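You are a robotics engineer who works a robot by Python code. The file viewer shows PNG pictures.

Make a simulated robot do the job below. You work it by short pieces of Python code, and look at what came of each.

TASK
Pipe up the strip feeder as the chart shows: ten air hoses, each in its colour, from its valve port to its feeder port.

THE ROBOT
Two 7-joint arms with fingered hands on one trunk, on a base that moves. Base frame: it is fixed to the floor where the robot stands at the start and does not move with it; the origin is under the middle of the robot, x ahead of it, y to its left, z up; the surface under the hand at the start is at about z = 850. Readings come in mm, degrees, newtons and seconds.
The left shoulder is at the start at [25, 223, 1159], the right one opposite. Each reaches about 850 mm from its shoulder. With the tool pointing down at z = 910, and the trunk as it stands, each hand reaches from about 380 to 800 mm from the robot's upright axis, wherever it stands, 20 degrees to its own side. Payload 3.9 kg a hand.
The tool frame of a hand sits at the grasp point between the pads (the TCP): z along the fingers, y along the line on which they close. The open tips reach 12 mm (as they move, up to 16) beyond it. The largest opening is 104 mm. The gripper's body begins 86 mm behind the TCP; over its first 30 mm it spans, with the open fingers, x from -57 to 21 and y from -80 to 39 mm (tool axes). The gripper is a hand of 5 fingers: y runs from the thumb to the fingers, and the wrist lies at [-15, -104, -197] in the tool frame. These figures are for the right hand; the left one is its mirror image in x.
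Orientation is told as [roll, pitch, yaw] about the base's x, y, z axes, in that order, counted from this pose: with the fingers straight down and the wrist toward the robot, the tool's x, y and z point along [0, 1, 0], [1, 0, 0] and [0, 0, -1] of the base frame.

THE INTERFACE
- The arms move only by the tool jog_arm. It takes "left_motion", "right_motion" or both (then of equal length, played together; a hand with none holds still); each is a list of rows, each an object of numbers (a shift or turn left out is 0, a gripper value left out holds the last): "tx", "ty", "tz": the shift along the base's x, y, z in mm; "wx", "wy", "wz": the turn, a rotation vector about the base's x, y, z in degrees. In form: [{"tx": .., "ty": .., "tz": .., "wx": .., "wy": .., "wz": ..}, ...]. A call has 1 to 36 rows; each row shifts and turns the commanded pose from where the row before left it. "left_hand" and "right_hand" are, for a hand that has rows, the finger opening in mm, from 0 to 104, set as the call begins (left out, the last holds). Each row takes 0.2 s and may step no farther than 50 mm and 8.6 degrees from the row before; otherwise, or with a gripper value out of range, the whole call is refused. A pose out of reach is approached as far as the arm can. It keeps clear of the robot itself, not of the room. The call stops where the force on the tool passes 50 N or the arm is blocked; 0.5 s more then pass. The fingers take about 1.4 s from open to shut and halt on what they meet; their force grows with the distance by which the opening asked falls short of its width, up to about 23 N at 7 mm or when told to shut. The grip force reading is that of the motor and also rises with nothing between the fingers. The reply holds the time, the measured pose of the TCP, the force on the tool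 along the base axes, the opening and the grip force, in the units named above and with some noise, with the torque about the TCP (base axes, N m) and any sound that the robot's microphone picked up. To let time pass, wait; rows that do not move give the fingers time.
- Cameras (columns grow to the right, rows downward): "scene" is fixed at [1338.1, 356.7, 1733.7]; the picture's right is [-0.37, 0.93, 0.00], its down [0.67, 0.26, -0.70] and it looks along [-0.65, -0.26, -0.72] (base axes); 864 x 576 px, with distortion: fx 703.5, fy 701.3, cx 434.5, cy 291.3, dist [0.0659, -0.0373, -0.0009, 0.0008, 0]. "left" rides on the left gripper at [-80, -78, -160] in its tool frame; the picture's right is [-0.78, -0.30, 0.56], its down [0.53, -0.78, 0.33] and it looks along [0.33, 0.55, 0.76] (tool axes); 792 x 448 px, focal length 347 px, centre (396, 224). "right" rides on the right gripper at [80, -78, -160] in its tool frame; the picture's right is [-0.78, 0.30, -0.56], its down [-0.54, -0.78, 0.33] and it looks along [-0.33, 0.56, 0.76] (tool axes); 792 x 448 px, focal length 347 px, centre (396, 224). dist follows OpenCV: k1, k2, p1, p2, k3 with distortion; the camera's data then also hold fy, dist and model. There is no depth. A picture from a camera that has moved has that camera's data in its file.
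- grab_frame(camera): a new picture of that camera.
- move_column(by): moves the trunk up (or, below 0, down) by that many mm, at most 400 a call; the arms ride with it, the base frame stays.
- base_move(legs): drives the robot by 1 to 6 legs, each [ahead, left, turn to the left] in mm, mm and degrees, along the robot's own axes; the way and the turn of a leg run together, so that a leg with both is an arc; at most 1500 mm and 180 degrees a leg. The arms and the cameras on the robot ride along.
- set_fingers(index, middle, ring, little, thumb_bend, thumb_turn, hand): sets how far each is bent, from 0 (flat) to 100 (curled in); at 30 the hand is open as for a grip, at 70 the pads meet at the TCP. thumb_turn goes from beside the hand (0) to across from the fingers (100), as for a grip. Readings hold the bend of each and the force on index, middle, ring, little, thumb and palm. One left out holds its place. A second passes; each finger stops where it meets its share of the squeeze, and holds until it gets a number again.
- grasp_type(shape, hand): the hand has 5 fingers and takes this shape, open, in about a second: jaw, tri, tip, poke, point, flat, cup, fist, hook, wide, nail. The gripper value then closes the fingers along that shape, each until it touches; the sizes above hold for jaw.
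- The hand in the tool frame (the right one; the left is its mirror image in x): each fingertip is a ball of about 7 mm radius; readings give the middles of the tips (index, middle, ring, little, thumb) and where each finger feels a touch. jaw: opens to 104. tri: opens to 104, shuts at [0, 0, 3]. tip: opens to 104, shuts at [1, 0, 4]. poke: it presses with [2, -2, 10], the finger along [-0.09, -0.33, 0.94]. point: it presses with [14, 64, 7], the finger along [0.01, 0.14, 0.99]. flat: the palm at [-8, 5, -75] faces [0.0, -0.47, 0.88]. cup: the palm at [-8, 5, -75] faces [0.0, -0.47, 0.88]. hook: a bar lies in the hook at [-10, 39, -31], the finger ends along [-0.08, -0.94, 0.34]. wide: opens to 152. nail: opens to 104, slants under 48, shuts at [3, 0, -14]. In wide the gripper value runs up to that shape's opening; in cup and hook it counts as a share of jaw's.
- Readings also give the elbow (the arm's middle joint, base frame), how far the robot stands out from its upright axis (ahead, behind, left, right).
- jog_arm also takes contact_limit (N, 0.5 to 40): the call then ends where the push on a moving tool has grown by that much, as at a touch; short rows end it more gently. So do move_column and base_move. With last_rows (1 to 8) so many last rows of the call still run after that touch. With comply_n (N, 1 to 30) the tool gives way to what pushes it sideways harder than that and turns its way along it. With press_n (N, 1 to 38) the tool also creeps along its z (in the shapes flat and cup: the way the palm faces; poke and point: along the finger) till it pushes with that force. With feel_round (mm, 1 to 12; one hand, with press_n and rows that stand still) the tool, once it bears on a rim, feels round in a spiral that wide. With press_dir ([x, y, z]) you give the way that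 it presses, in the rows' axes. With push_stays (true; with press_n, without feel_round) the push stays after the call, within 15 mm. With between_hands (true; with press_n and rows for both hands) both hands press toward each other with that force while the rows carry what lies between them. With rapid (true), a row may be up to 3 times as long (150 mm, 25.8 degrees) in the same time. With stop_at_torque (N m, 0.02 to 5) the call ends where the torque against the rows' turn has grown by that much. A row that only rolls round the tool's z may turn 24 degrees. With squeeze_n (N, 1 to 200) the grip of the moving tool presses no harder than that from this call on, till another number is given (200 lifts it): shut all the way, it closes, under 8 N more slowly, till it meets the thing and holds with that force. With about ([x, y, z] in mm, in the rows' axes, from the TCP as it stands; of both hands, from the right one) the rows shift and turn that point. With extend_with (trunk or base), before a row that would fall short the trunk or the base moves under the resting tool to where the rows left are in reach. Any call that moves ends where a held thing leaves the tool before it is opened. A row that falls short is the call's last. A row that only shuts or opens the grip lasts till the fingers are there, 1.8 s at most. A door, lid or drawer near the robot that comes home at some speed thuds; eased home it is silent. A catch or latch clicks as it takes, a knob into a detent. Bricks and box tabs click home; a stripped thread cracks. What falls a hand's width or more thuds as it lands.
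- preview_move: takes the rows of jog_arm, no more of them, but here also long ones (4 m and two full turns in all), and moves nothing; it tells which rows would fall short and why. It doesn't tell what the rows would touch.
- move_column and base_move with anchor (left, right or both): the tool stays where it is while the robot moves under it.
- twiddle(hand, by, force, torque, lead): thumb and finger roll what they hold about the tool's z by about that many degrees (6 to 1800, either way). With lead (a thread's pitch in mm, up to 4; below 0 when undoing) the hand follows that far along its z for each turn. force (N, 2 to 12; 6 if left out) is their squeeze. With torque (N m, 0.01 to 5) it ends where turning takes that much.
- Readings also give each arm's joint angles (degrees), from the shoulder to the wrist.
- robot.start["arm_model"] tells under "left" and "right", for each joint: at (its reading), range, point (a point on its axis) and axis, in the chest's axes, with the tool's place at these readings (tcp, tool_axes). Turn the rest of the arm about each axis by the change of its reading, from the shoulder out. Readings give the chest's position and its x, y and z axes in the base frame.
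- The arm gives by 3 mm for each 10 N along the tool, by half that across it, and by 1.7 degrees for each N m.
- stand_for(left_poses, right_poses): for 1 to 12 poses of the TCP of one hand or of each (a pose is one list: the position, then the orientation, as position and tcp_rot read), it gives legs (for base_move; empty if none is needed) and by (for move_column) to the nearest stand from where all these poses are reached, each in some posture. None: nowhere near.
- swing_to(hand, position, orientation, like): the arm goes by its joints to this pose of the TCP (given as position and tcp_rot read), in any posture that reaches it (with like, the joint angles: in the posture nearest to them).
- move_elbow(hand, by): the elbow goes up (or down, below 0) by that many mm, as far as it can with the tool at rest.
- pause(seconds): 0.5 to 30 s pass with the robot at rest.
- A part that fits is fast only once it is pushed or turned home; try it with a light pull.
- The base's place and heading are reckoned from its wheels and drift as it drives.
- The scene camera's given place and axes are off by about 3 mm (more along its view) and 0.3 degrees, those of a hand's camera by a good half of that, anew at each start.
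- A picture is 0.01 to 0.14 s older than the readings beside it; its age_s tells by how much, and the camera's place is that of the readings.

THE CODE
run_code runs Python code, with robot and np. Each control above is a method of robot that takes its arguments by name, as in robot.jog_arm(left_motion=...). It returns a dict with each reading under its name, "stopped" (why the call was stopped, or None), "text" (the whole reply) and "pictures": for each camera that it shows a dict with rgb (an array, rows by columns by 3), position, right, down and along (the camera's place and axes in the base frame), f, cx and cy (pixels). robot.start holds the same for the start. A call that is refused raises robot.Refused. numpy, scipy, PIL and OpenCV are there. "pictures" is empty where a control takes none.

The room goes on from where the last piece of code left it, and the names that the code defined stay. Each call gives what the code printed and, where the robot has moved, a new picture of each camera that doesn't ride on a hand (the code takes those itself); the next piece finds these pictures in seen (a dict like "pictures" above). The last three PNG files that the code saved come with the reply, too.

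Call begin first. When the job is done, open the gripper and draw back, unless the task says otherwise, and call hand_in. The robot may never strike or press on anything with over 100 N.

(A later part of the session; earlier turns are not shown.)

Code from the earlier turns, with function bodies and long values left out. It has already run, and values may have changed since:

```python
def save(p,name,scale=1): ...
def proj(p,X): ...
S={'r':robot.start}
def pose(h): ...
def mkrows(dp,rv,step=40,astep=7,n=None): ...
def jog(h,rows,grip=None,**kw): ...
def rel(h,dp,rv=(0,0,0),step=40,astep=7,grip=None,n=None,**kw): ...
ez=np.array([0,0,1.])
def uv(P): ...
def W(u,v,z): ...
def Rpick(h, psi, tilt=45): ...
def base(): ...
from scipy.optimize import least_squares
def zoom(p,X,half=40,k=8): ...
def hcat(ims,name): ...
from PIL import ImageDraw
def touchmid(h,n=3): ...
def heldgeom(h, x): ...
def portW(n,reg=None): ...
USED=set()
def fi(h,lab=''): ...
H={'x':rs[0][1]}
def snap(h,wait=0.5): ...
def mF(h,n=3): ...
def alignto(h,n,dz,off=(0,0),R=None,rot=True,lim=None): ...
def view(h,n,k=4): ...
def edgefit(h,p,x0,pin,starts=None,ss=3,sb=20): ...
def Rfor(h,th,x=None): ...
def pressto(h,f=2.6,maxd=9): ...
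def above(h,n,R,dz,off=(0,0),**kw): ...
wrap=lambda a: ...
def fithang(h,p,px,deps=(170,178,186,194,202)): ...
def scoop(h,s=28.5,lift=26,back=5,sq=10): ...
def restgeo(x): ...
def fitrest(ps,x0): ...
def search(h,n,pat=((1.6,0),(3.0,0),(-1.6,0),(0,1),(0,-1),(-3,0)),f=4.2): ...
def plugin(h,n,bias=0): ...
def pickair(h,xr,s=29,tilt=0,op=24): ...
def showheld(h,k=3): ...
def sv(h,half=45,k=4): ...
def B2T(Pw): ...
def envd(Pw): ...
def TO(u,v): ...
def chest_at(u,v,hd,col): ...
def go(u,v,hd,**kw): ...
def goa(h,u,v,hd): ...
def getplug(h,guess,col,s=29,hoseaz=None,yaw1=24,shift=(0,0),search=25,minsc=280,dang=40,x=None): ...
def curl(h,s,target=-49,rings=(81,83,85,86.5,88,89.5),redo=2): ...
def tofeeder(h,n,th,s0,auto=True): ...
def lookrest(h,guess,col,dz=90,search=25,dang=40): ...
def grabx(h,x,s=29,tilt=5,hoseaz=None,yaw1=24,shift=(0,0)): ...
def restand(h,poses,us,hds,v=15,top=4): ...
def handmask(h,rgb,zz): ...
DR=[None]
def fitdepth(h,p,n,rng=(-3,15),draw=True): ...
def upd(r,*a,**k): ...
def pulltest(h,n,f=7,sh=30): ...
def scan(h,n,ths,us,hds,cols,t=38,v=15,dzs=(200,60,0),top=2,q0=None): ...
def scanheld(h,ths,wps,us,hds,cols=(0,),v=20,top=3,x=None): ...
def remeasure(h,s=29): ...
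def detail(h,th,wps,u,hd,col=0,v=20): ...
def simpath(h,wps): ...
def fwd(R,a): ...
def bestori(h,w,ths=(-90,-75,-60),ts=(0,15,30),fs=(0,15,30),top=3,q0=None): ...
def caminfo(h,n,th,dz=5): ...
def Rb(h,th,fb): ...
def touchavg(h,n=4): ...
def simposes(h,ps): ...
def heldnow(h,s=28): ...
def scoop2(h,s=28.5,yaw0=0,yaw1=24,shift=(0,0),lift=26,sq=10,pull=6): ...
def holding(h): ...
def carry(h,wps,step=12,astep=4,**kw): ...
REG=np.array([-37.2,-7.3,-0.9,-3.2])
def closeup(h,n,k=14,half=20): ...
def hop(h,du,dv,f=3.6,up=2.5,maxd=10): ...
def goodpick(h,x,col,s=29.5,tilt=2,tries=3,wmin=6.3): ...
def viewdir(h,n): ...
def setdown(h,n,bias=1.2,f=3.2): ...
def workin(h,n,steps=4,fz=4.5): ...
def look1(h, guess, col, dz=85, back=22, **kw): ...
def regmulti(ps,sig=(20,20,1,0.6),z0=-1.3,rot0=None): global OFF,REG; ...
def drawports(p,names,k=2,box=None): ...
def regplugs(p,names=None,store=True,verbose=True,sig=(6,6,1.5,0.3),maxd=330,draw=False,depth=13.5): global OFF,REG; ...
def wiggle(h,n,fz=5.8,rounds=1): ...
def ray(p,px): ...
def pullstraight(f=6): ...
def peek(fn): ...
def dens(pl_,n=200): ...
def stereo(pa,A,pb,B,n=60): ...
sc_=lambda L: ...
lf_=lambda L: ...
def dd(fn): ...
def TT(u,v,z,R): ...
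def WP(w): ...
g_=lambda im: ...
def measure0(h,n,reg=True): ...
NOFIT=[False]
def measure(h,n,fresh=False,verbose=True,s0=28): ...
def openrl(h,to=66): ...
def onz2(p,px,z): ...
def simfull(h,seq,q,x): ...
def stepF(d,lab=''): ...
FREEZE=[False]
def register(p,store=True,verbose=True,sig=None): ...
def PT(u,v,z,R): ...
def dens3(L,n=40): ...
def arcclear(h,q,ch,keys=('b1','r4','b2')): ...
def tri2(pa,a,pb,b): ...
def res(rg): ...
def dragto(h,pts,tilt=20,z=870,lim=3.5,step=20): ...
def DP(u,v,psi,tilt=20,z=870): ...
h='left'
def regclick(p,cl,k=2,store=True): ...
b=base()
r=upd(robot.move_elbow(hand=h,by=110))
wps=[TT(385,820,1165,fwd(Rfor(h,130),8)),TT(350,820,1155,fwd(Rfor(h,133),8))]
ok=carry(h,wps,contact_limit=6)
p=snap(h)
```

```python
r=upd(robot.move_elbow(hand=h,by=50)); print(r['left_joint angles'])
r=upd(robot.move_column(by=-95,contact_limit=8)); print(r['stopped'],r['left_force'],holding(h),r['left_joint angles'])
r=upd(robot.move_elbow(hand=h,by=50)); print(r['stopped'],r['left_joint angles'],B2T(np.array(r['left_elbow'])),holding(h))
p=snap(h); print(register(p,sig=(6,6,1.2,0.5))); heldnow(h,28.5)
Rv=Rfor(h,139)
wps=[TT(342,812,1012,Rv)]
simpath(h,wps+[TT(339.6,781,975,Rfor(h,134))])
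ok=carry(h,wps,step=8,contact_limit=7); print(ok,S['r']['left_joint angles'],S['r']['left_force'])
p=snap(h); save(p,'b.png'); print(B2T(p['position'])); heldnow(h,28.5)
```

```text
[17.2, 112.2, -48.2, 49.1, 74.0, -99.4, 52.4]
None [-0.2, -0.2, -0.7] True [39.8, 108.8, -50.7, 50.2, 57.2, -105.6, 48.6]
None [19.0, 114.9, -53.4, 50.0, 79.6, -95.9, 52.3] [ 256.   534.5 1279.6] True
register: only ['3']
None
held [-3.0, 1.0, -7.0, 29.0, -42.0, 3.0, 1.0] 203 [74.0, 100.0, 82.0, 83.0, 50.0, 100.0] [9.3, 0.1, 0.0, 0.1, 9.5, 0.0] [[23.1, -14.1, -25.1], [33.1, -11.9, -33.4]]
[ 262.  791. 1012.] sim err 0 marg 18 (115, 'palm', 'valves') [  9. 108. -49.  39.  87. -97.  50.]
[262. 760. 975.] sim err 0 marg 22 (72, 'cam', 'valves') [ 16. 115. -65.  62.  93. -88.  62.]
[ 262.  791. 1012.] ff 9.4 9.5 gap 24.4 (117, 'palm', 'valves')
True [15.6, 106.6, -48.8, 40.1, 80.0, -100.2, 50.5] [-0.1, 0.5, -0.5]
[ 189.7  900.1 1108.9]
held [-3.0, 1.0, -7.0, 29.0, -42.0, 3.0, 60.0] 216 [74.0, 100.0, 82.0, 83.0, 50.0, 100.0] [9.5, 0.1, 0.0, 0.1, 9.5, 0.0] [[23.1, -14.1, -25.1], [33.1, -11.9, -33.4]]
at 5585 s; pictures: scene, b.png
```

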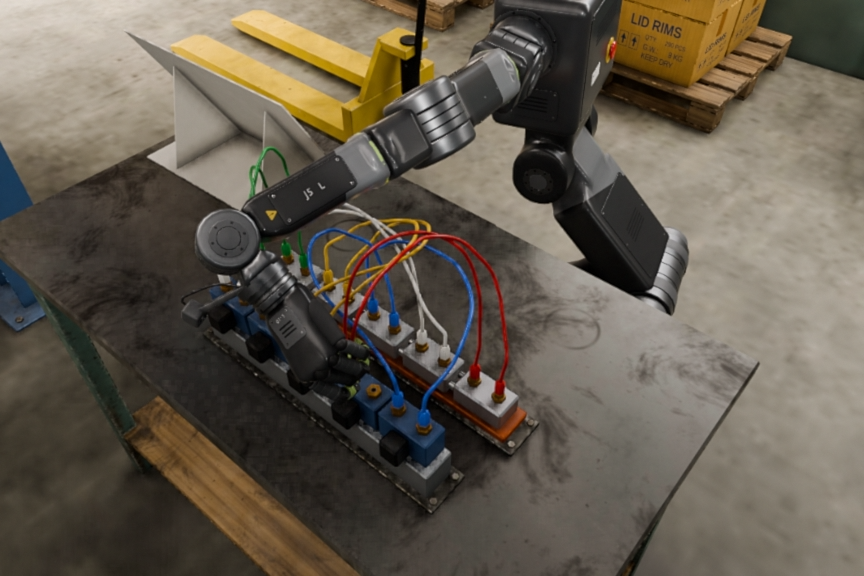

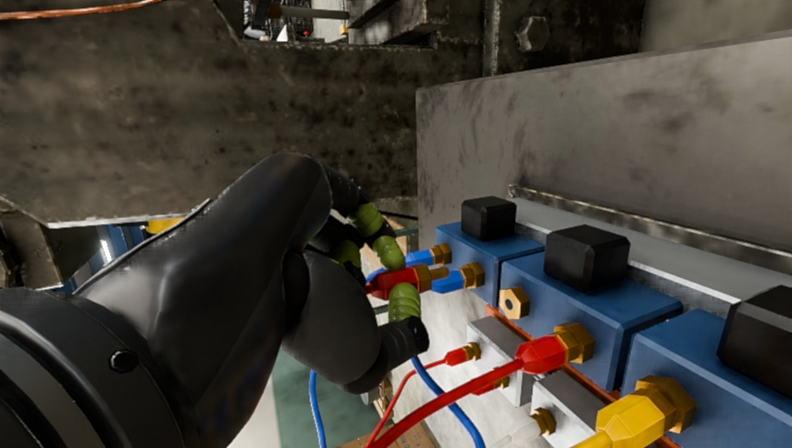

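```python
print(regplugs(p,sig=(5,5,1.2,0.5),maxd=330))
Rv=Rfor(h,135)
above(h,'3',Rv,26,(0,12),step=6,check=False,contact_limit=6); print(S['r']['stopped'],S['r']['left_force'])
above(h,'3',Rv,15,(0,0),step=6,check=False,contact_limit=6); print(S['r']['stopped'],S['r']['left_force'],S['r']['left_joint angles'])
e=measure(h,'3',True,s0=28.5)
hcat([g_(view(h,'3',k=6)[0]),closeup(h,'3',k=12,half=27)[0]],'a.png'); save(H['p'],'b.png')
```

```text
regplugs [-70.1 -31.5  -0.6  -5.7] {'1': 189, '2': 172, '4': 198, '5': 194, 'C': 98} {'3': [0.1, -0.1]}
[-70.1 -31.5  -0.6  -5.7]
None [0.7, -0.3, -0.2]
None [-0.6, 0.1, 0.9] [26.7, 114.5, -65.6, 61.9, 85.4, -93.8, 61.8]
regplugs [-69.1 -30.2  -2.5  -5.8] {'1': 136, '2': 186, '4': 206, '5': 210, 'B': 229, 'C': 181} {'3': [0.0, 0.3]}
pin [-2.4 -0.9 -7.2] held [ -2.7   0.6  -7.6  28.8 -41.3   3.3   1.7] score 213 tip-port [-0.9  1.4 15.3] lean [-0.1  0.2]
at 5596 s; pictures: scene, a.png, b.png
```

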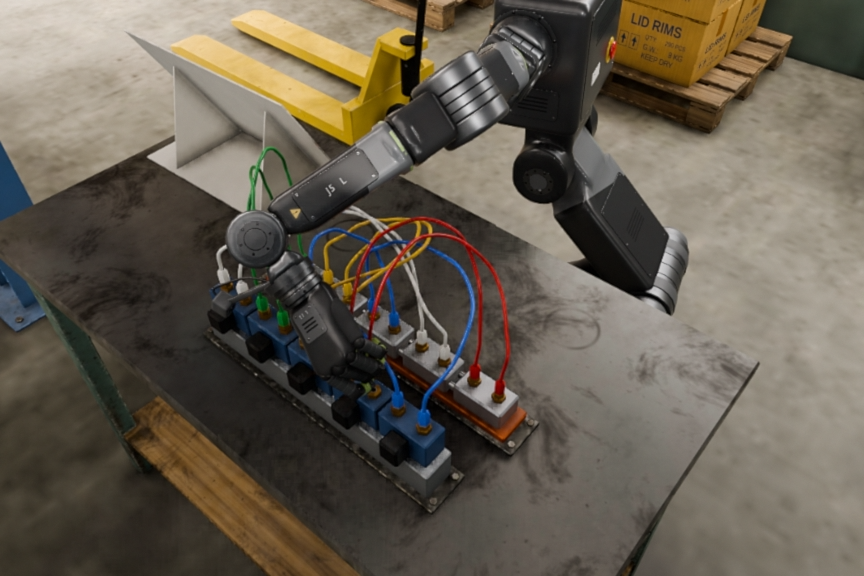

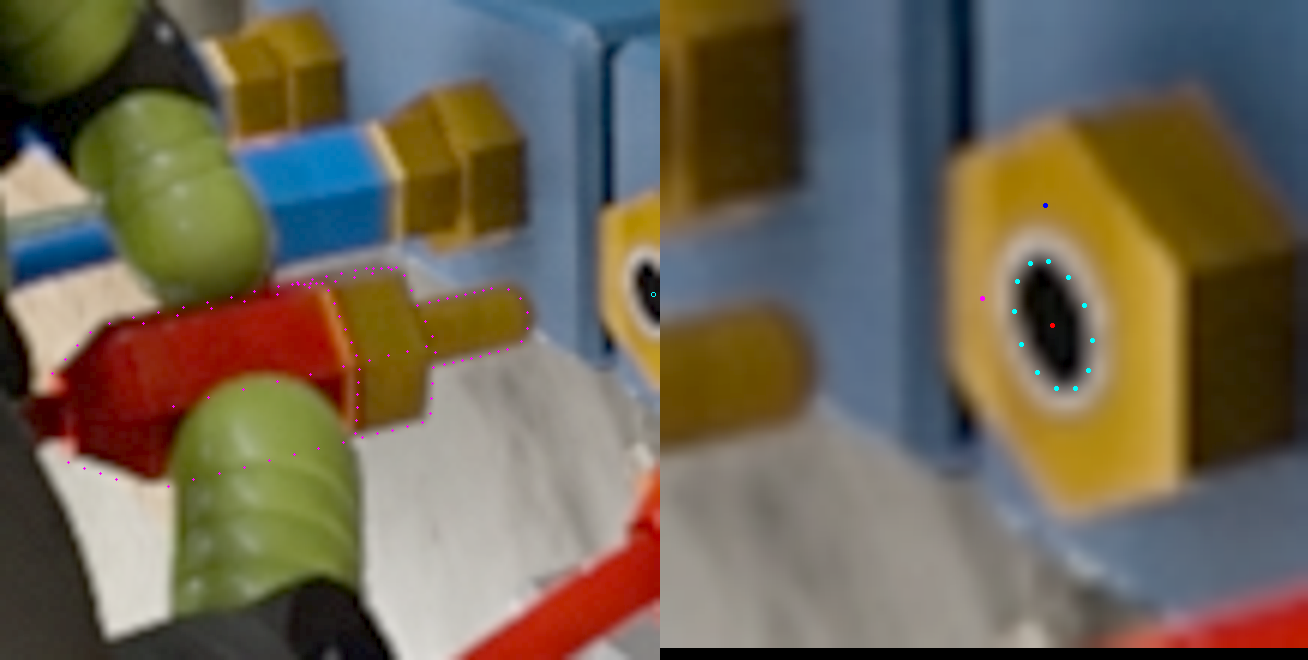

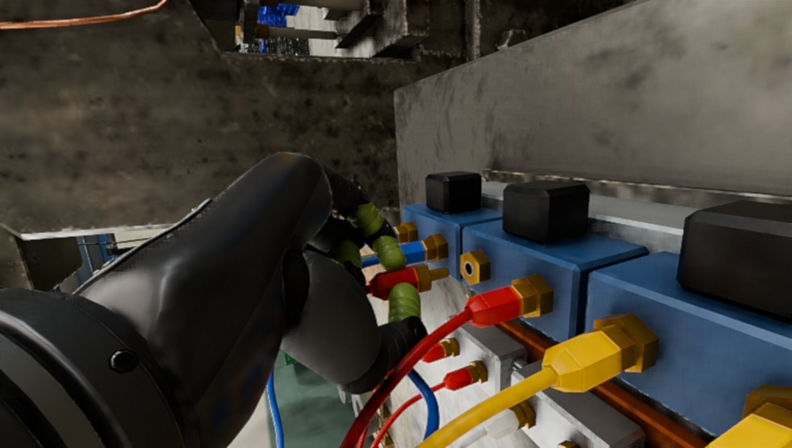

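```python
NOFIT[0]=True
d=setdown(h,'3',bias=2.0); print(d)
```

```text
regplugs [-69.2 -31.8  -2.9  -5.9] {'1': 88, '2': 167, '4': 208, '5': 216, 'B': 175, 'C': 184} {'3': [-0.1, 0.1]}
tip-port [ 2.  -1.8  7.8] lean [ 0.2 -0.2]
regplugs [-70.9 -31.1  -2.3  -5.7] {'1': 77, '2': 160, '4': 202, '5': 226, 'B': 230, 'C': 167} {'3': [0.1, 0.0]}
tip-port [ 3.3 -0.1  3.8] lean [-0.1  0.4]
went down 10.5 from 3.8 [1.6 0.8 4.7]
regplugs [-70.4 -31.5  -2.6  -5.8] {'1': 70, '2': 142, '4': 209, '5': 230, 'B': 226} {}
3 depth 2.8 lean 1.1 score 165
 [74.0, 100.0, 83.0, 83.0, 50.0, 100.0] idx [ -4.3  10.5 -11.2] mid [  7.9  -1.8 -58.2] th [ -1.4 -13.2 -11.5] ff [10.7, 0.0, 0.0, 0.1, 8.8, 0.0] [[-2.8, 6.2, -6.6], None, None, None, [-1.2, -7.7, -7.8]] None
2.81636047166013
at 5616 s; pictures: scene, a.png
```

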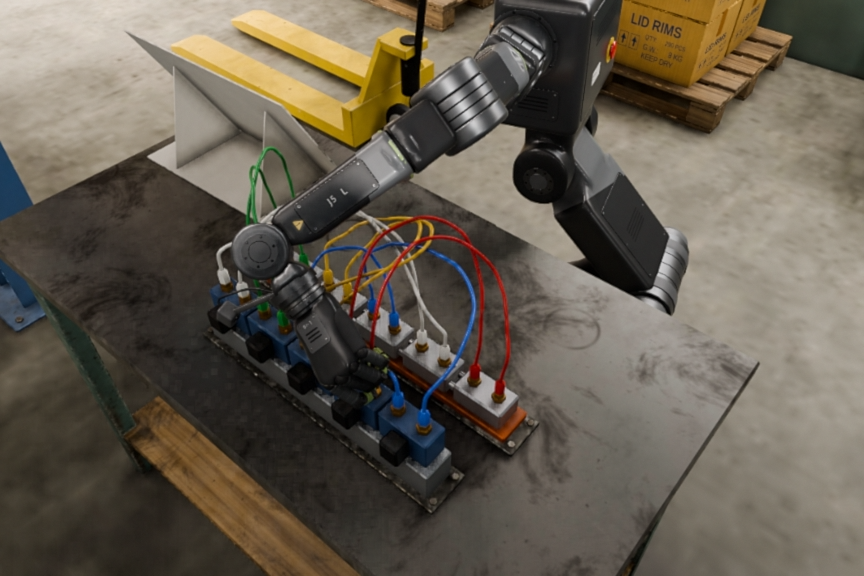

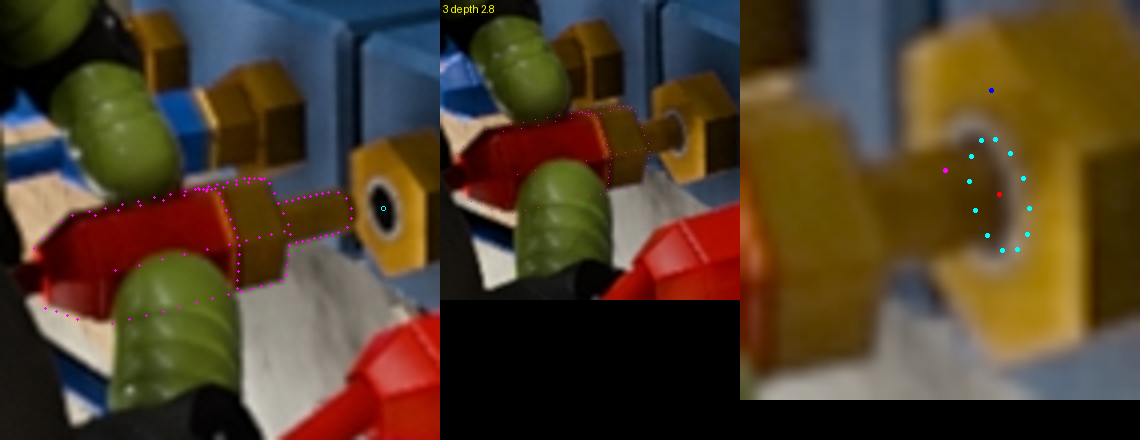

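```python
REG[2]=-1.6; FREEZE[0]=True
wh=viewdir(h,'3'); l_=np.cross(ez,wh)
F=stepF(wh*1.0-l_*0.4+np.array([0,0,0.5]))
d=wiggle(h,'3',fz=6.0); print(d); fi(h)
p=snap(h); pin=touchmid(h,3)[0]
rs=edgefit(h,p,H['x'],pin,starts=[np.r_[pin,28.5,t_,4,3] for t_ in (-30,-40,-50)]); print(rs[0])
```

```text
[ 0.5 -1.1  4.4] 10.1 9.2 z 989.9
   [-0.2 -0.2  4.3] 9.1 9.3
   [-0.5 -0.8  5.8] 9.4 9.6
   [ 0.6 -0.8  4.9] 10.2 9.2
   [-0.3 -2.1  5.6] 10.6 9.4
   [-0.4 -0.1  4.7] 9.2 9.6
   [-0.  -0.5  6.2] 9.6 9.5
3 depth 3.4 lean 0.4 score 159
3.4138233905923916
 [74.0, 100.0, 83.0, 83.0, 50.0, 100.0] idx [ -4.3  10.5 -11.2] mid [  7.9  -1.8 -58.2] th [ -1.4 -13.2 -11.5] ff [9.5, 0.0, 0.1, 0.1, 9.5, 0.0] [[-3.0, 6.8, -7.2], None, None, None, [-0.4, -7.6, -8.2]] None
(np.float64(-172.18647564396292), array([ -1.4,   0.4,  -7.9,  29.1, -32.6,   6.6,   7.8]))
at 5632 s; pictures: scene, b.png
```

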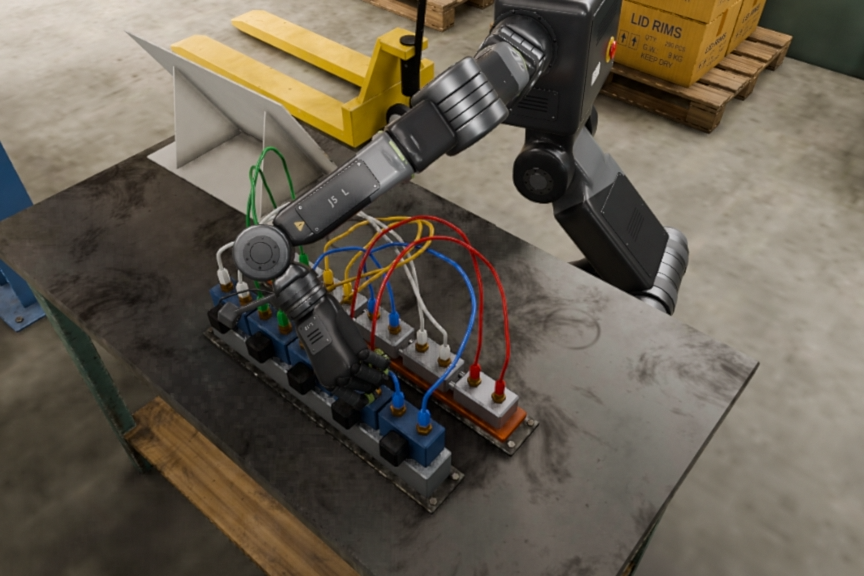

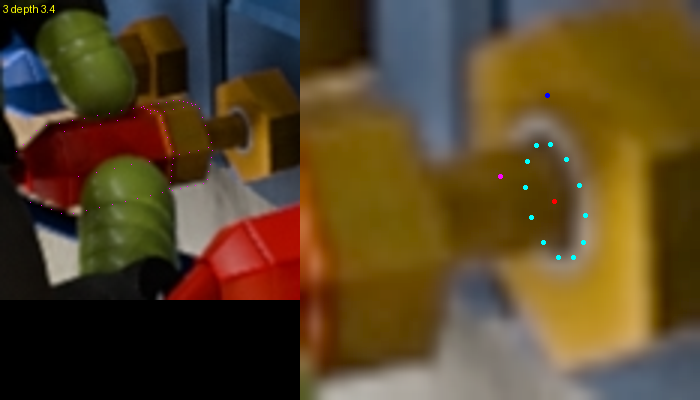

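```python
F=stepF(np.array([0,0,0.8]))
for k in range(2):
    P,R=pose(h); ab=[float(c) for c in portW('3')+np.array([0,0,4])-P]
    r=jog(h,mkrows((0,0,0),l_*3.2,astep=1.6)+[{}]*4,about=ab); F=np.array(r[h+'_mean force'])-H['F0']; print(np.round([F@wh,F@l_,F[2]],1))
    F=stepF(np.array([0,0,np.clip((F[2]-5)*0.55,-1.3,0.3)])+l_*np.clip(F@l_*0.4,-0.5,0.5)+wh*np.clip(F@wh*0.3,-0.6,0.6))
d=wiggle(h,'3',fz=6.5); print(d); fi(h)
p=snap(h); pin=touchmid(h,3)[0]
rs=edgefit(h,p,H['x'],pin,starts=[np.r_[pin,28.5,t_,4,3] for t_ in (-30,-40,-50)]); print(rs[0])
```

```text
[-0.3 -0.6  4.8] 9.5 9.5 z 988.8
[-0.7 -0.5  4.7]
 [-0.8 -0.6  4.5] 10.1 10.5 z 987.5
[-1.5 -0.9  5.9]
 [-0.3 -0.3  4.6] 11.1 10.5 z 987.2
   [-0.9 -0.5  6.2] 10.9 10.7
   [-1.6  0.4  7.1] 9.9 10.7
   [ 0.6 -0.   6.3] 10.7 9.9
   [-0.3 -0.8  5.9] 10.6 10.1
   [-1.   1.   6.2] 9.8 10.9
   [-1.5 -0.4  6.8] 10.3 10.4
3 depth 2.7 lean 2.7 score 168
2.7207071535835774
 [74.0, 100.0, 83.0, 83.0, 50.0, 100.0] idx [ -4.   10.  -12.4] mid [  7.9  -1.8 -58.2] th [ -0.7 -12.6 -12.5] ff [10.1, 0.0, 0.0, 0.0, 10.3, 0.0] [[-3.1, 5.6, -7.9], None, None, None, [0.1, -7.8, -8.7]] None
(np.float64(-169.48479470072675), array([ -1.5,   0. ,  -8.8,  28.7, -30.7,   4.7,   8.1]))
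at 5653 s; pictures: scene, b.png
```

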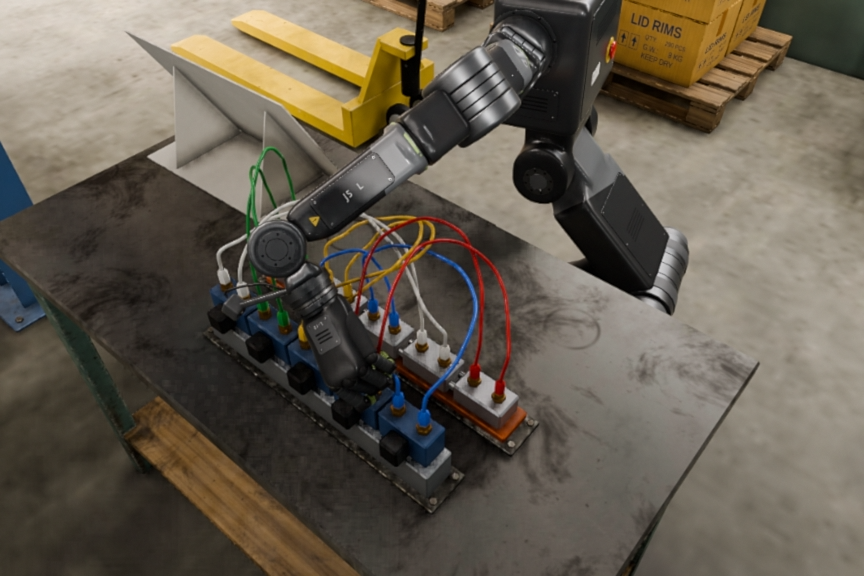

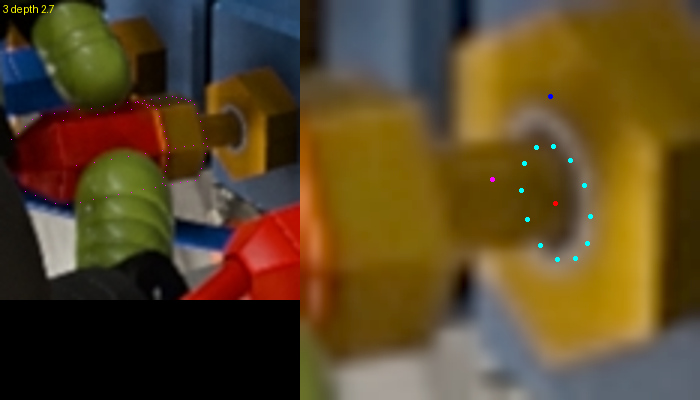

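```python
H['x']=rs[0][1].copy(); H['p']=p; H['pin']=pin
P,R=p['tool']; tip,a,_=heldgeom(h,H['x']); print('tip-port',uv(P+R@tip-portW('3')),'lean',np.degrees(uv(R@a)[:2]),'wh',uv(wh),'l',uv(l_))
r=upd(robot.pause(seconds=1.5)); print(uv(np.array(r['left_mean force'])-H['F0']), [ (k,v) for k,v in r.items() if 'torque' in k and 'left' in k])
im,zz=zoom(p,np.array([425,272]),60,10) if False else zoom(p,(425,272),60,10)
im=g_(im); d_=ImageDraw.Draw(im)
for dz in range(-4,46,4):
    u_=(proj(p,portW('3')+[0,0,dz])[0]-np.array(zz[:2])+0.5)*10; d_.ellipse([u_[0]-2,u_[1]-2,u_[0]+2,u_[1]+2],fill=(0,255,255))
im.save('a.png'); save(p,'b.png')
```

```text
tip-port [ 6.4 -1.5 -5.2] lean [ 2.8 -3.9] wh [ 0.9 -0.3  0. ] l [-0.3 -0.9  0. ]
[-0.9  0.4  6.2] [('left_torque', [-0.02, 0.0, 0.01])]
at 5657 s; pictures: scene, a.png, b.png
```

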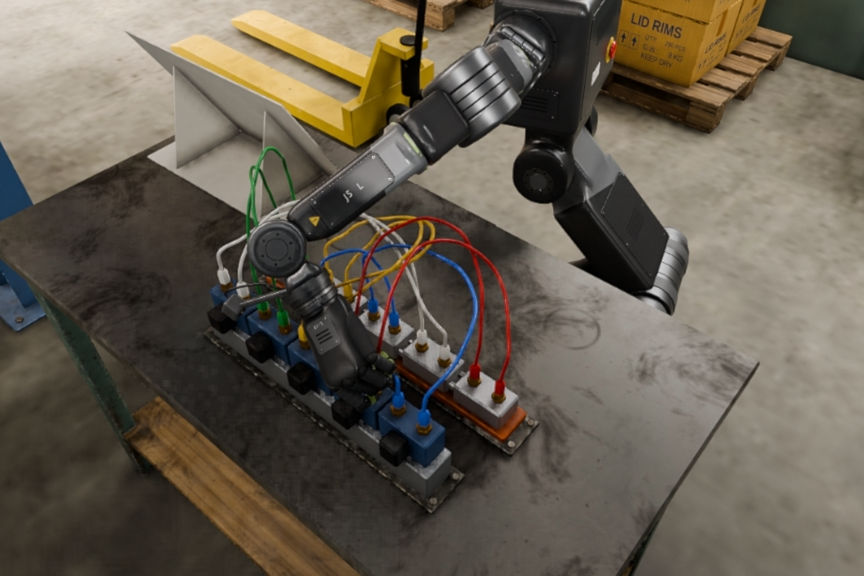

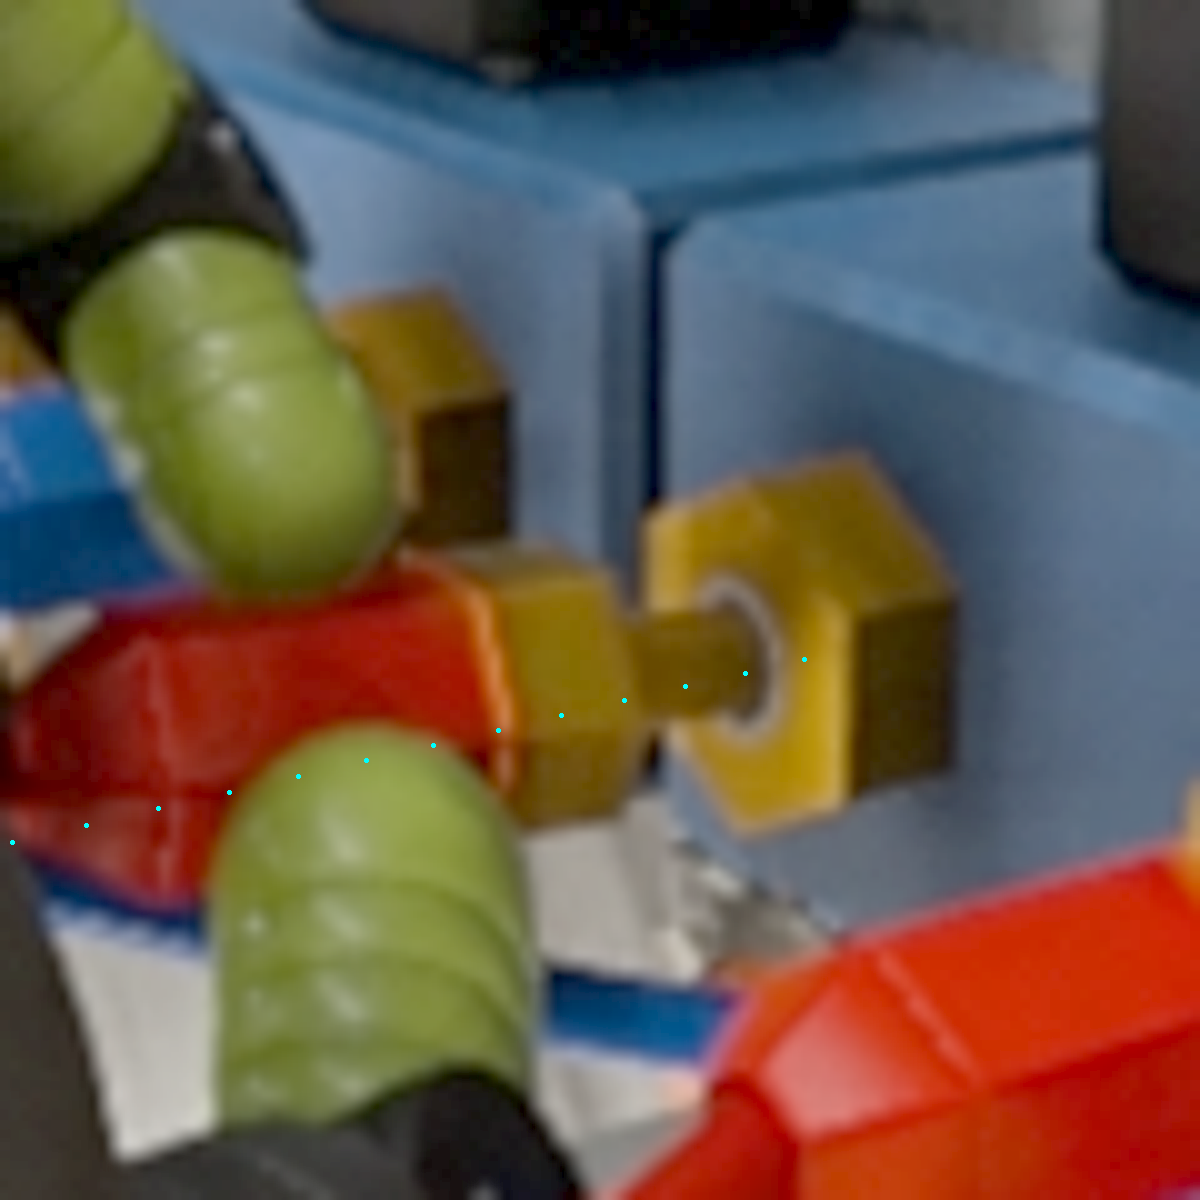

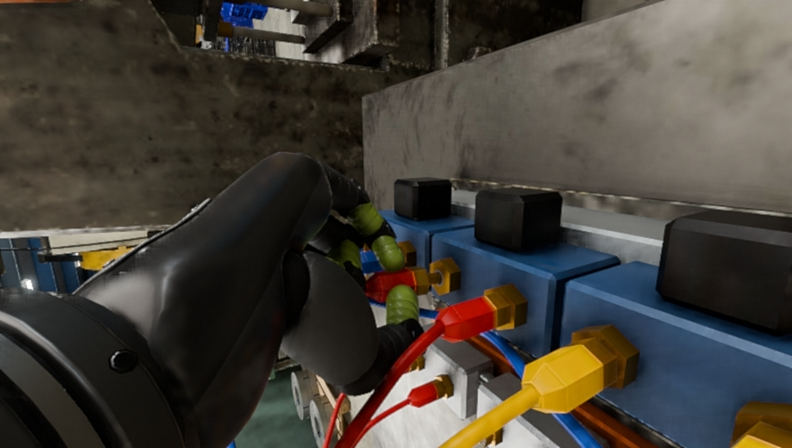

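```python
r=rel(h,np.array([0,0,16.]),step=4); print(r['left_force'],r['left_finger forces'])
USED.discard('3'); FREEZE[0]=False; NOFIT[0]=False
fits=[]
for k in range(2):
    e=measure(h,'3',True,s0=28.5); fits.append(H['x'].copy())
H['x']=np.mean(fits,0)
hcat([g_(view(h,'3',k=6)[0]),closeup(h,'3',k=12,half=27)[0]],'a.png')
```

```text
[-0.1, -0.5, -0.7] [8.8, 0.0, 0.0, 0.0, 8.0, 0.0]
regplugs [-70.2 -32.3  -0.6  -5.7] {'1': 95, '2': 145, '4': 201, '5': 219, 'B': 228} {'3': [0.2, 0.1]}
pin [-2.1 -1.  -7.2] held [ -2.3  -0.2  -7.5  29.  -28.    6.6   0.9] score 184 tip-port [ 7.6 -2.4  5.6] lean [ 6.  -4.5]
regplugs [-70.3 -32.2  -0.6  -5.7] {'1': 94, '2': 144, '4': 203, '5': 220, 'B': 228} {'3': [0.3, 0.0]}
pin [-1.8 -1.  -7.3] held [ -2.   -0.2  -7.6  29.3 -28.3   6.6   0.4] score 185 tip-port [ 7.8 -2.5  5.5] lean [ 5.7 -4.3]
at 5670 s; pictures: scene, a.png
```

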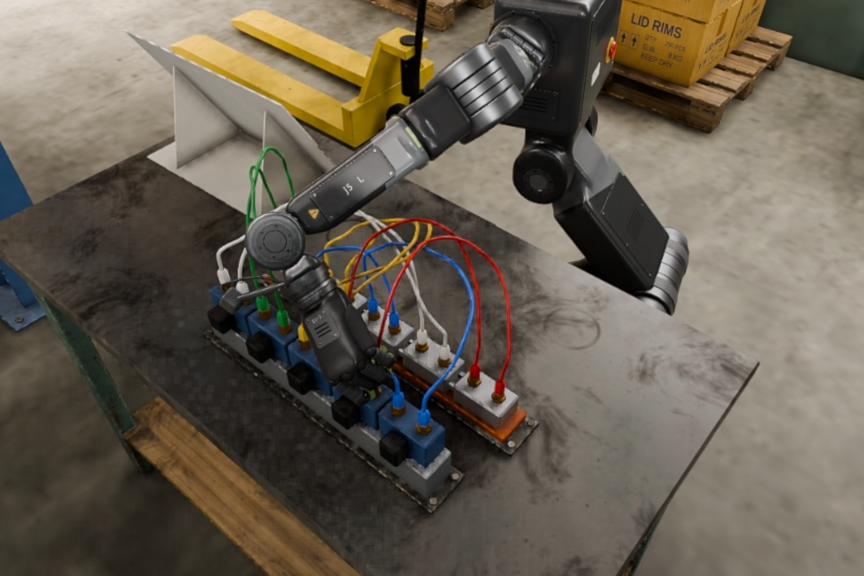

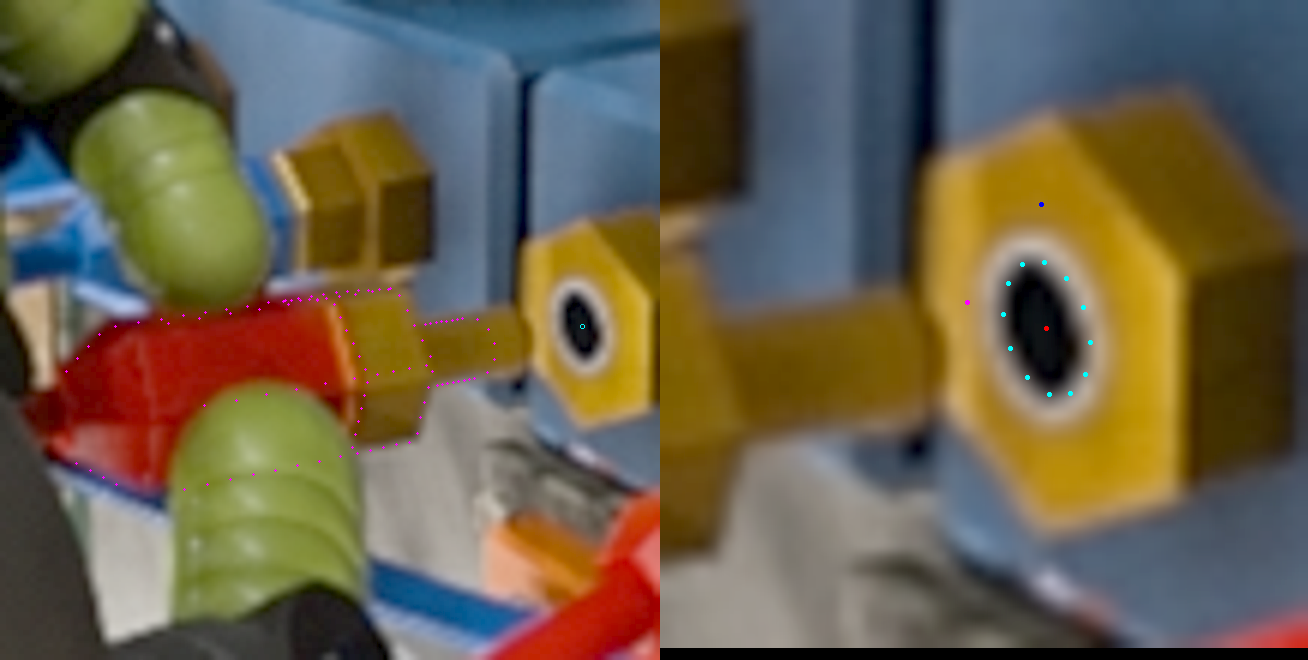

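```python
r=rel(h,np.array([0,0,11.]),step=4)
fits=[]
for k in range(2):
    e=measure(h,'3',True,s0=28.5); fits.append(H['x'].copy())
H['x']=np.mean(fits,0)
hcat([g_(view(h,'3',k=6)[0])],'a.png')
```

```text
regplugs [-69.5 -31.5  -1.4  -5.9] {'1': 76, '2': 167, '4': 209, '5': 221, 'B': 228, 'C': 144} {'3': [0.0, -0.1]}
pin [-2.  -0.8 -7.3] held [ -2.1   0.1  -7.5  29.2 -37.6   1.7   6.7] score 211 tip-port [ 2.2 -0.6 16.2] lean [-4.3 -1.4]
regplugs [-69.4 -31.5  -1.4  -6. ] {'1': 73, '2': 165, '4': 207, '5': 218, 'B': 227, 'C': 144} {'3': [0.1, -0.1]}
pin [-2.1 -0.8 -7.2] held [ -2.4   0.1  -7.3  28.8 -37.7   1.7   6.6] score 211 tip-port [ 2.  -0.5 16.3] lean [-4.4 -1.4]
at 5681 s; pictures: scene, a.png
```

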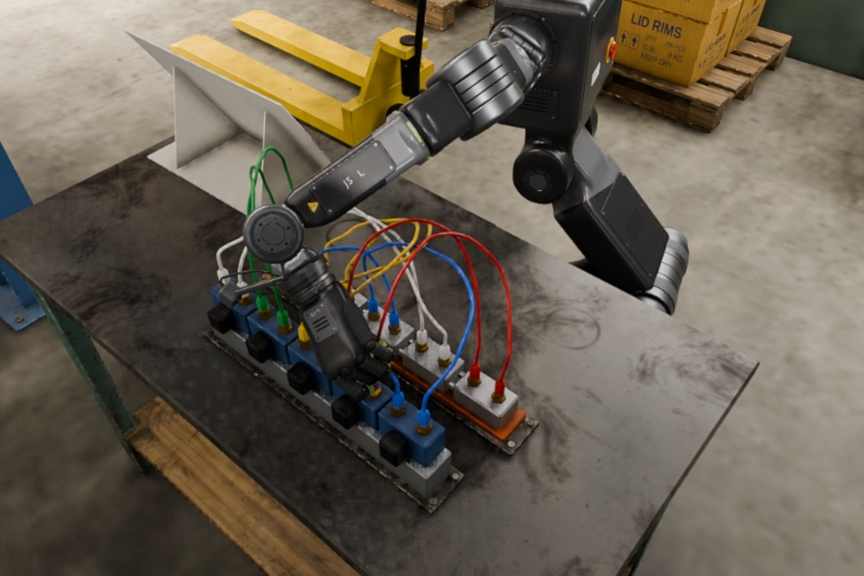

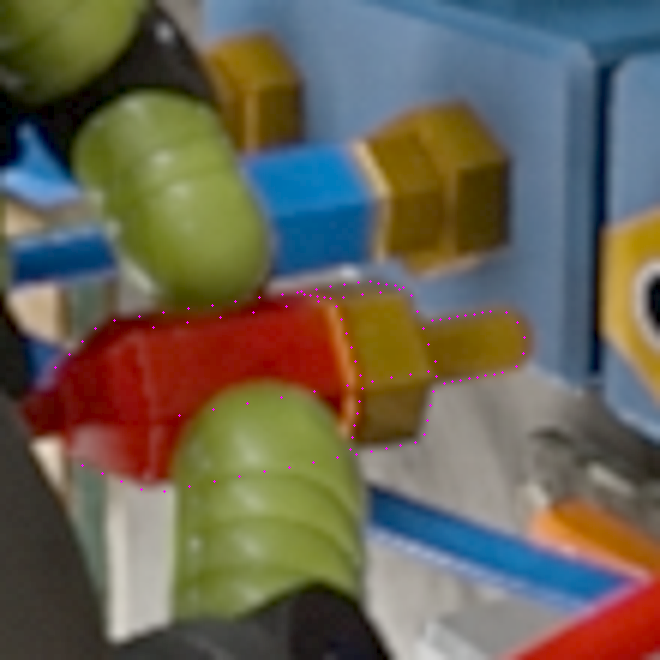

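```python
H['x'][4]=-38.2; NOFIT[0]=True
wh=viewdir(h,'3'); l_=np.cross(ez,wh); off=uv(wh*3.0-l_*0.6)[:2]
alignto(h,'3',9,off=off,lim=3); measure0(h,'3')
alignto(h,'3',5,off=off,lim=3); e,au=measure0(h,'3')
d_=off-e[:2]
if np.linalg.norm(d_)>0.4:
    jog(h,mkrows(W(d_[0],d_[1],0)-W(0,0,0),(0,0,0),n=1)+[{}]*2); e,au=measure0(h,'3')
i0=closeup(h,'3',k=12,half=25)[0]
H['F0']=mF(h,3); FREEZE[0]=True
dn,F=pressto(h,2.8,maxd=e[2]+8); print('down',dn,'from',e[2],np.round([F@wh,F@l_,F[2]],1))
p=snap(h); DR[0]=(-1,9); d,im=fitdepth(h,p,'3'); DR[0]=None
hcat([i0,closeup(h,'3',k=12,half=25)[0]],'a.png')
```

```text
regplugs [-70.9 -32.1  -0.9  -5.9] {'1': 77, '2': 156, '4': 205, '5': 224, 'B': 229} {'3': [0.3, -0.3]}
tip-port [ 3.7 -0.6  8.3] lean [-0.2  0. ]
regplugs [-70.  -30.5  -1.   -5.7] {'1': 86, '2': 151, '4': 200, '5': 228, 'B': 229} {'3': [0.5, -0.1]}
tip-port [ 2.7 -0.2  5.4] lean [-0.2  0.1]
down 10.5 from 5.374386570413776 [ 0.3 -0.8  3. ]
3 depth 4.0 lean 0.3 score 165
at 5701 s; pictures: scene, a.png
```

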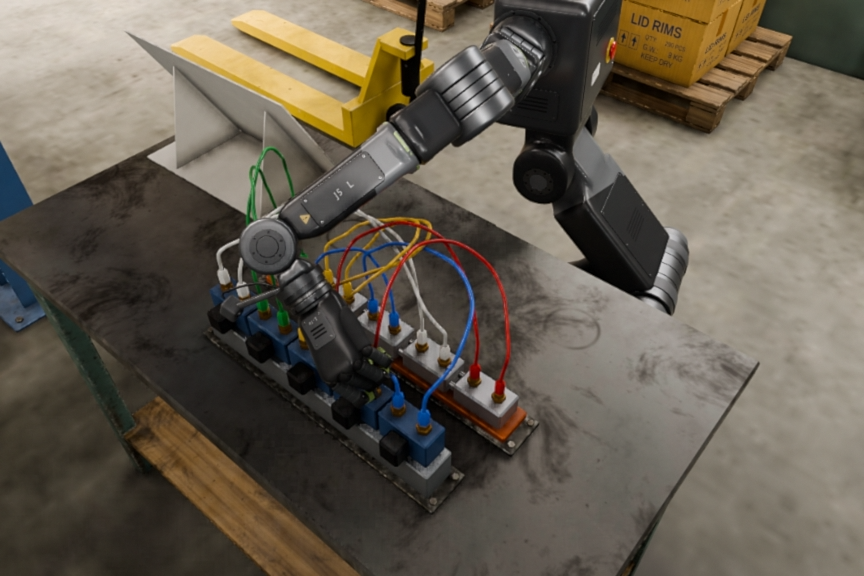

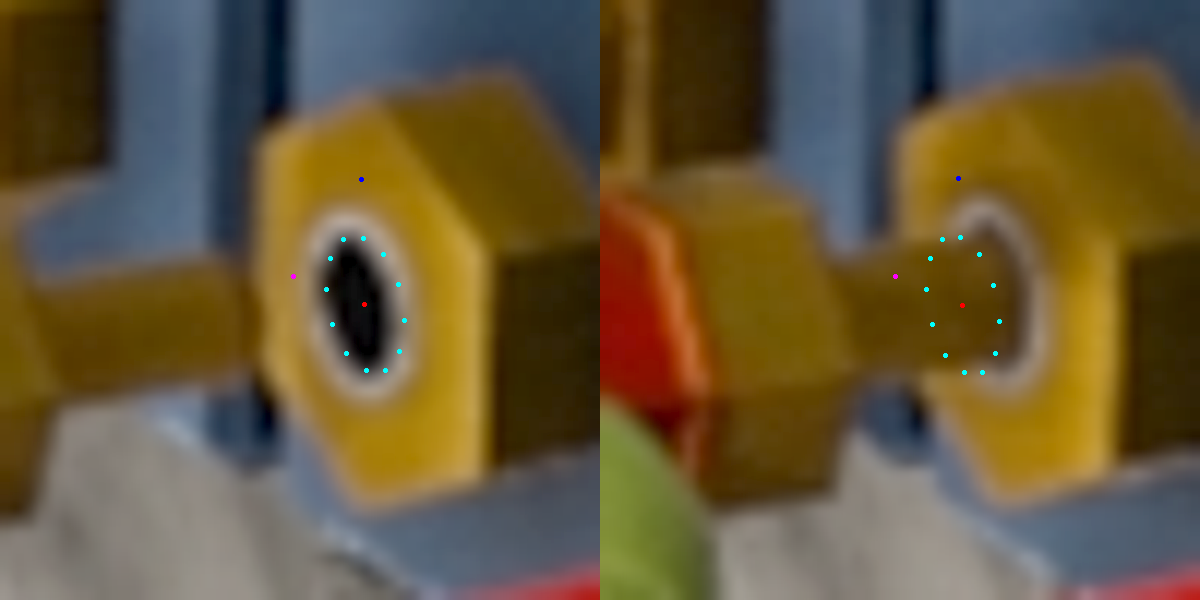

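```python
USED.add('3')
for i in range(2):
    F=stepF(np.array([0,0,np.clip((F[2]-5.5)*0.55,-1.3,0.3)])+l_*np.clip(F@l_*0.4,-0.5,0.5)+wh*np.clip(F@wh*0.4,-0.6,0.6))
d=wiggle(h,'3',fz=6.5); print(d); fi(h)
p=snap(h)
def axpic(p,n,c=(425,272),half=50,k=10):
    im,zz=zoom(p,c,half,k); im=g_(im); d_=ImageDraw.Draw(im)
    for dz in range(-4,46,4):
        u_=(proj(p,portW(n)+[0,0,dz])[0]-np.array(zz[:2])+0.5)*k; d_.ellipse([u_[0]-2,u_[1]-2,u_[0]+2,u_[1]+2],fill=(0,255,255))
    return im
axpic(p,'3').save('a.png')
```

```text
[ 0.3 -0.2  3.9] 9.7 8.3 z 989.3
 [-0.2 -0.1  5.6] 9.7 9.3 z 988.4
   [0.  0.1 5.6] 9.7 9.4
   [-0.9  0.   5.8] 9.7 9.6
   [-0.1 -0.6  5.9] 10.8 9.2
   [-0.6 -0.4  6.2] 10.7 9.3
   [-0.9  0.9  5.7] 9.6 10.0
   [-1.2  0.7  5.2] 9.5 10.0
3 depth 4.1 lean 1.0 score 160
4.06562031029589
 [74.0, 100.0, 83.0, 83.0, 50.0, 100.0] idx [ -3.4  10.1 -12.7] mid [  7.9  -1.8 -58.2] th [ -2.3 -12.3 -12.8] ff [9.6, 0.0, 0.1, 0.0, 10.1, 0.0] [[-0.8, 6.4, -7.6], None, None, None, [-0.4, -8.1, -6.9]] None
at 5717 s; pictures: scene, b.png, a.png
```

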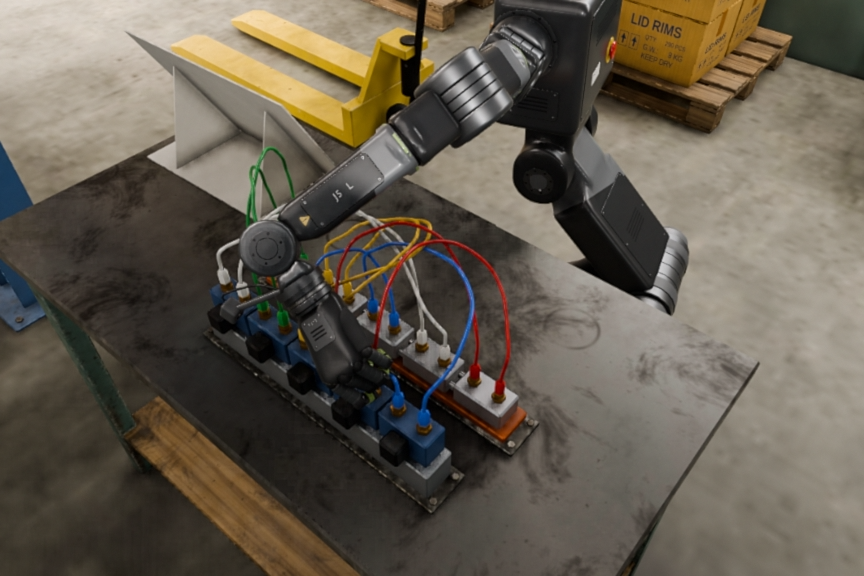

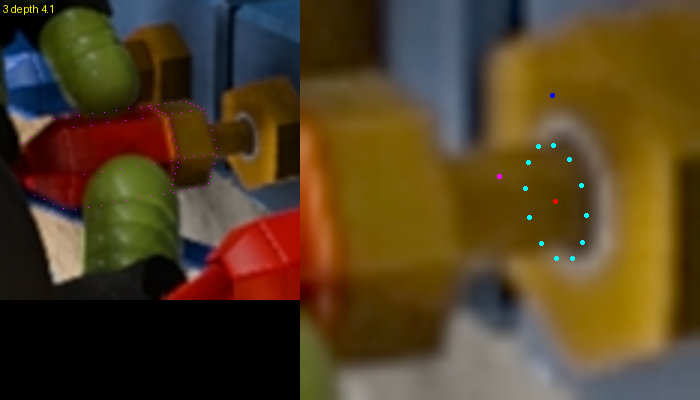

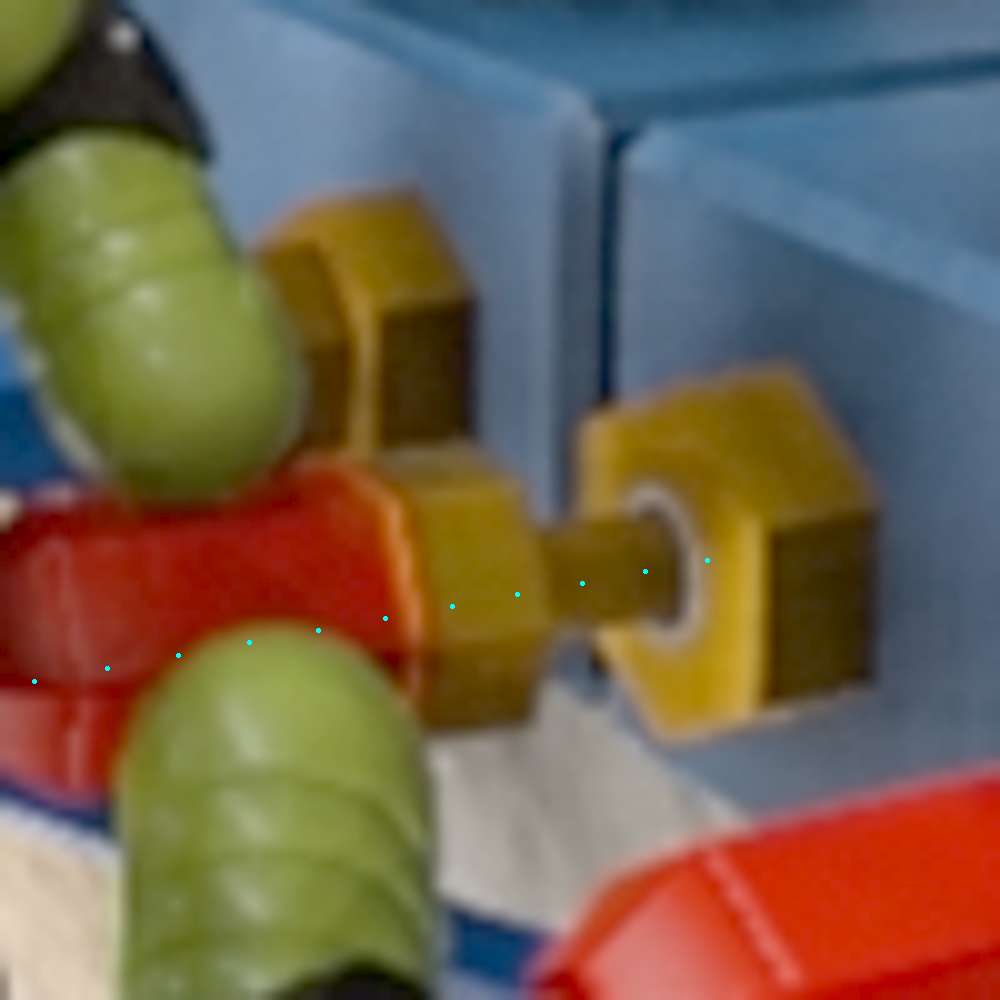

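```python
def rockstep(n,rv,fz=6.5,lab=''):
    P,R=pose(h); ab=[float(c) for c in portW(n)+np.array([0,0,-1.])-P]
    r=jog(h,mkrows((0,0,0),rv,astep=1.5)+[{}]*4,about=ab); F=np.array(r[h+'_mean force'])-H['F0']
    print(lab,'after turn',np.round([F@wh,F@l_,F[2]],1),end=' | ')
    F=stepF(np.array([0,0,np.clip((F[2]-fz)*0.55,-1.3,0.3)])+l_*np.clip(F@l_*0.3,-0.4,0.4)+wh*np.clip(F@wh*0.3,-0.4,0.4))
    return F
def gapnow(n):
    p=snap(h); DR[0]=(0,9); d,im=fitdepth(h,p,n); DR[0]=None; return d,p
F=rockstep('3',-wh*3,lab='lat-3'); d,p=gapnow('3')
F=rockstep('3',-wh*2,lab='lat-5'); d,p=gapnow('3')
axpic(p,'3').save('a.png'); fi(h)
```

```text
lat-3 after turn [-0.7  0.1  6.4] |  [0.1 0.4 5.8] 10.1 10.0 z 989.3
3 depth 2.9 lean -1.4 score 162
lat-5 after turn [-0.2 -0.7  5.6] |  [-0.2 -0.3  6.9] 10.3 9.9 z 987.5
3 depth 3.8 lean -2.5 score 164
 [74.0, 100.0, 83.0, 83.0, 50.0, 100.0] idx [ -3.4  10.1 -12.7] mid [  7.9  -1.8 -58.2] th [ -0.8 -12.9 -12.3] ff [10.3, 0.0, 0.1, 0.1, 10.0, 0.0] [[-1.0, 6.3, -7.9], None, None, None, [0.0, -8.1, -7.5]] None
at 5728 s; pictures: scene, a.png
```

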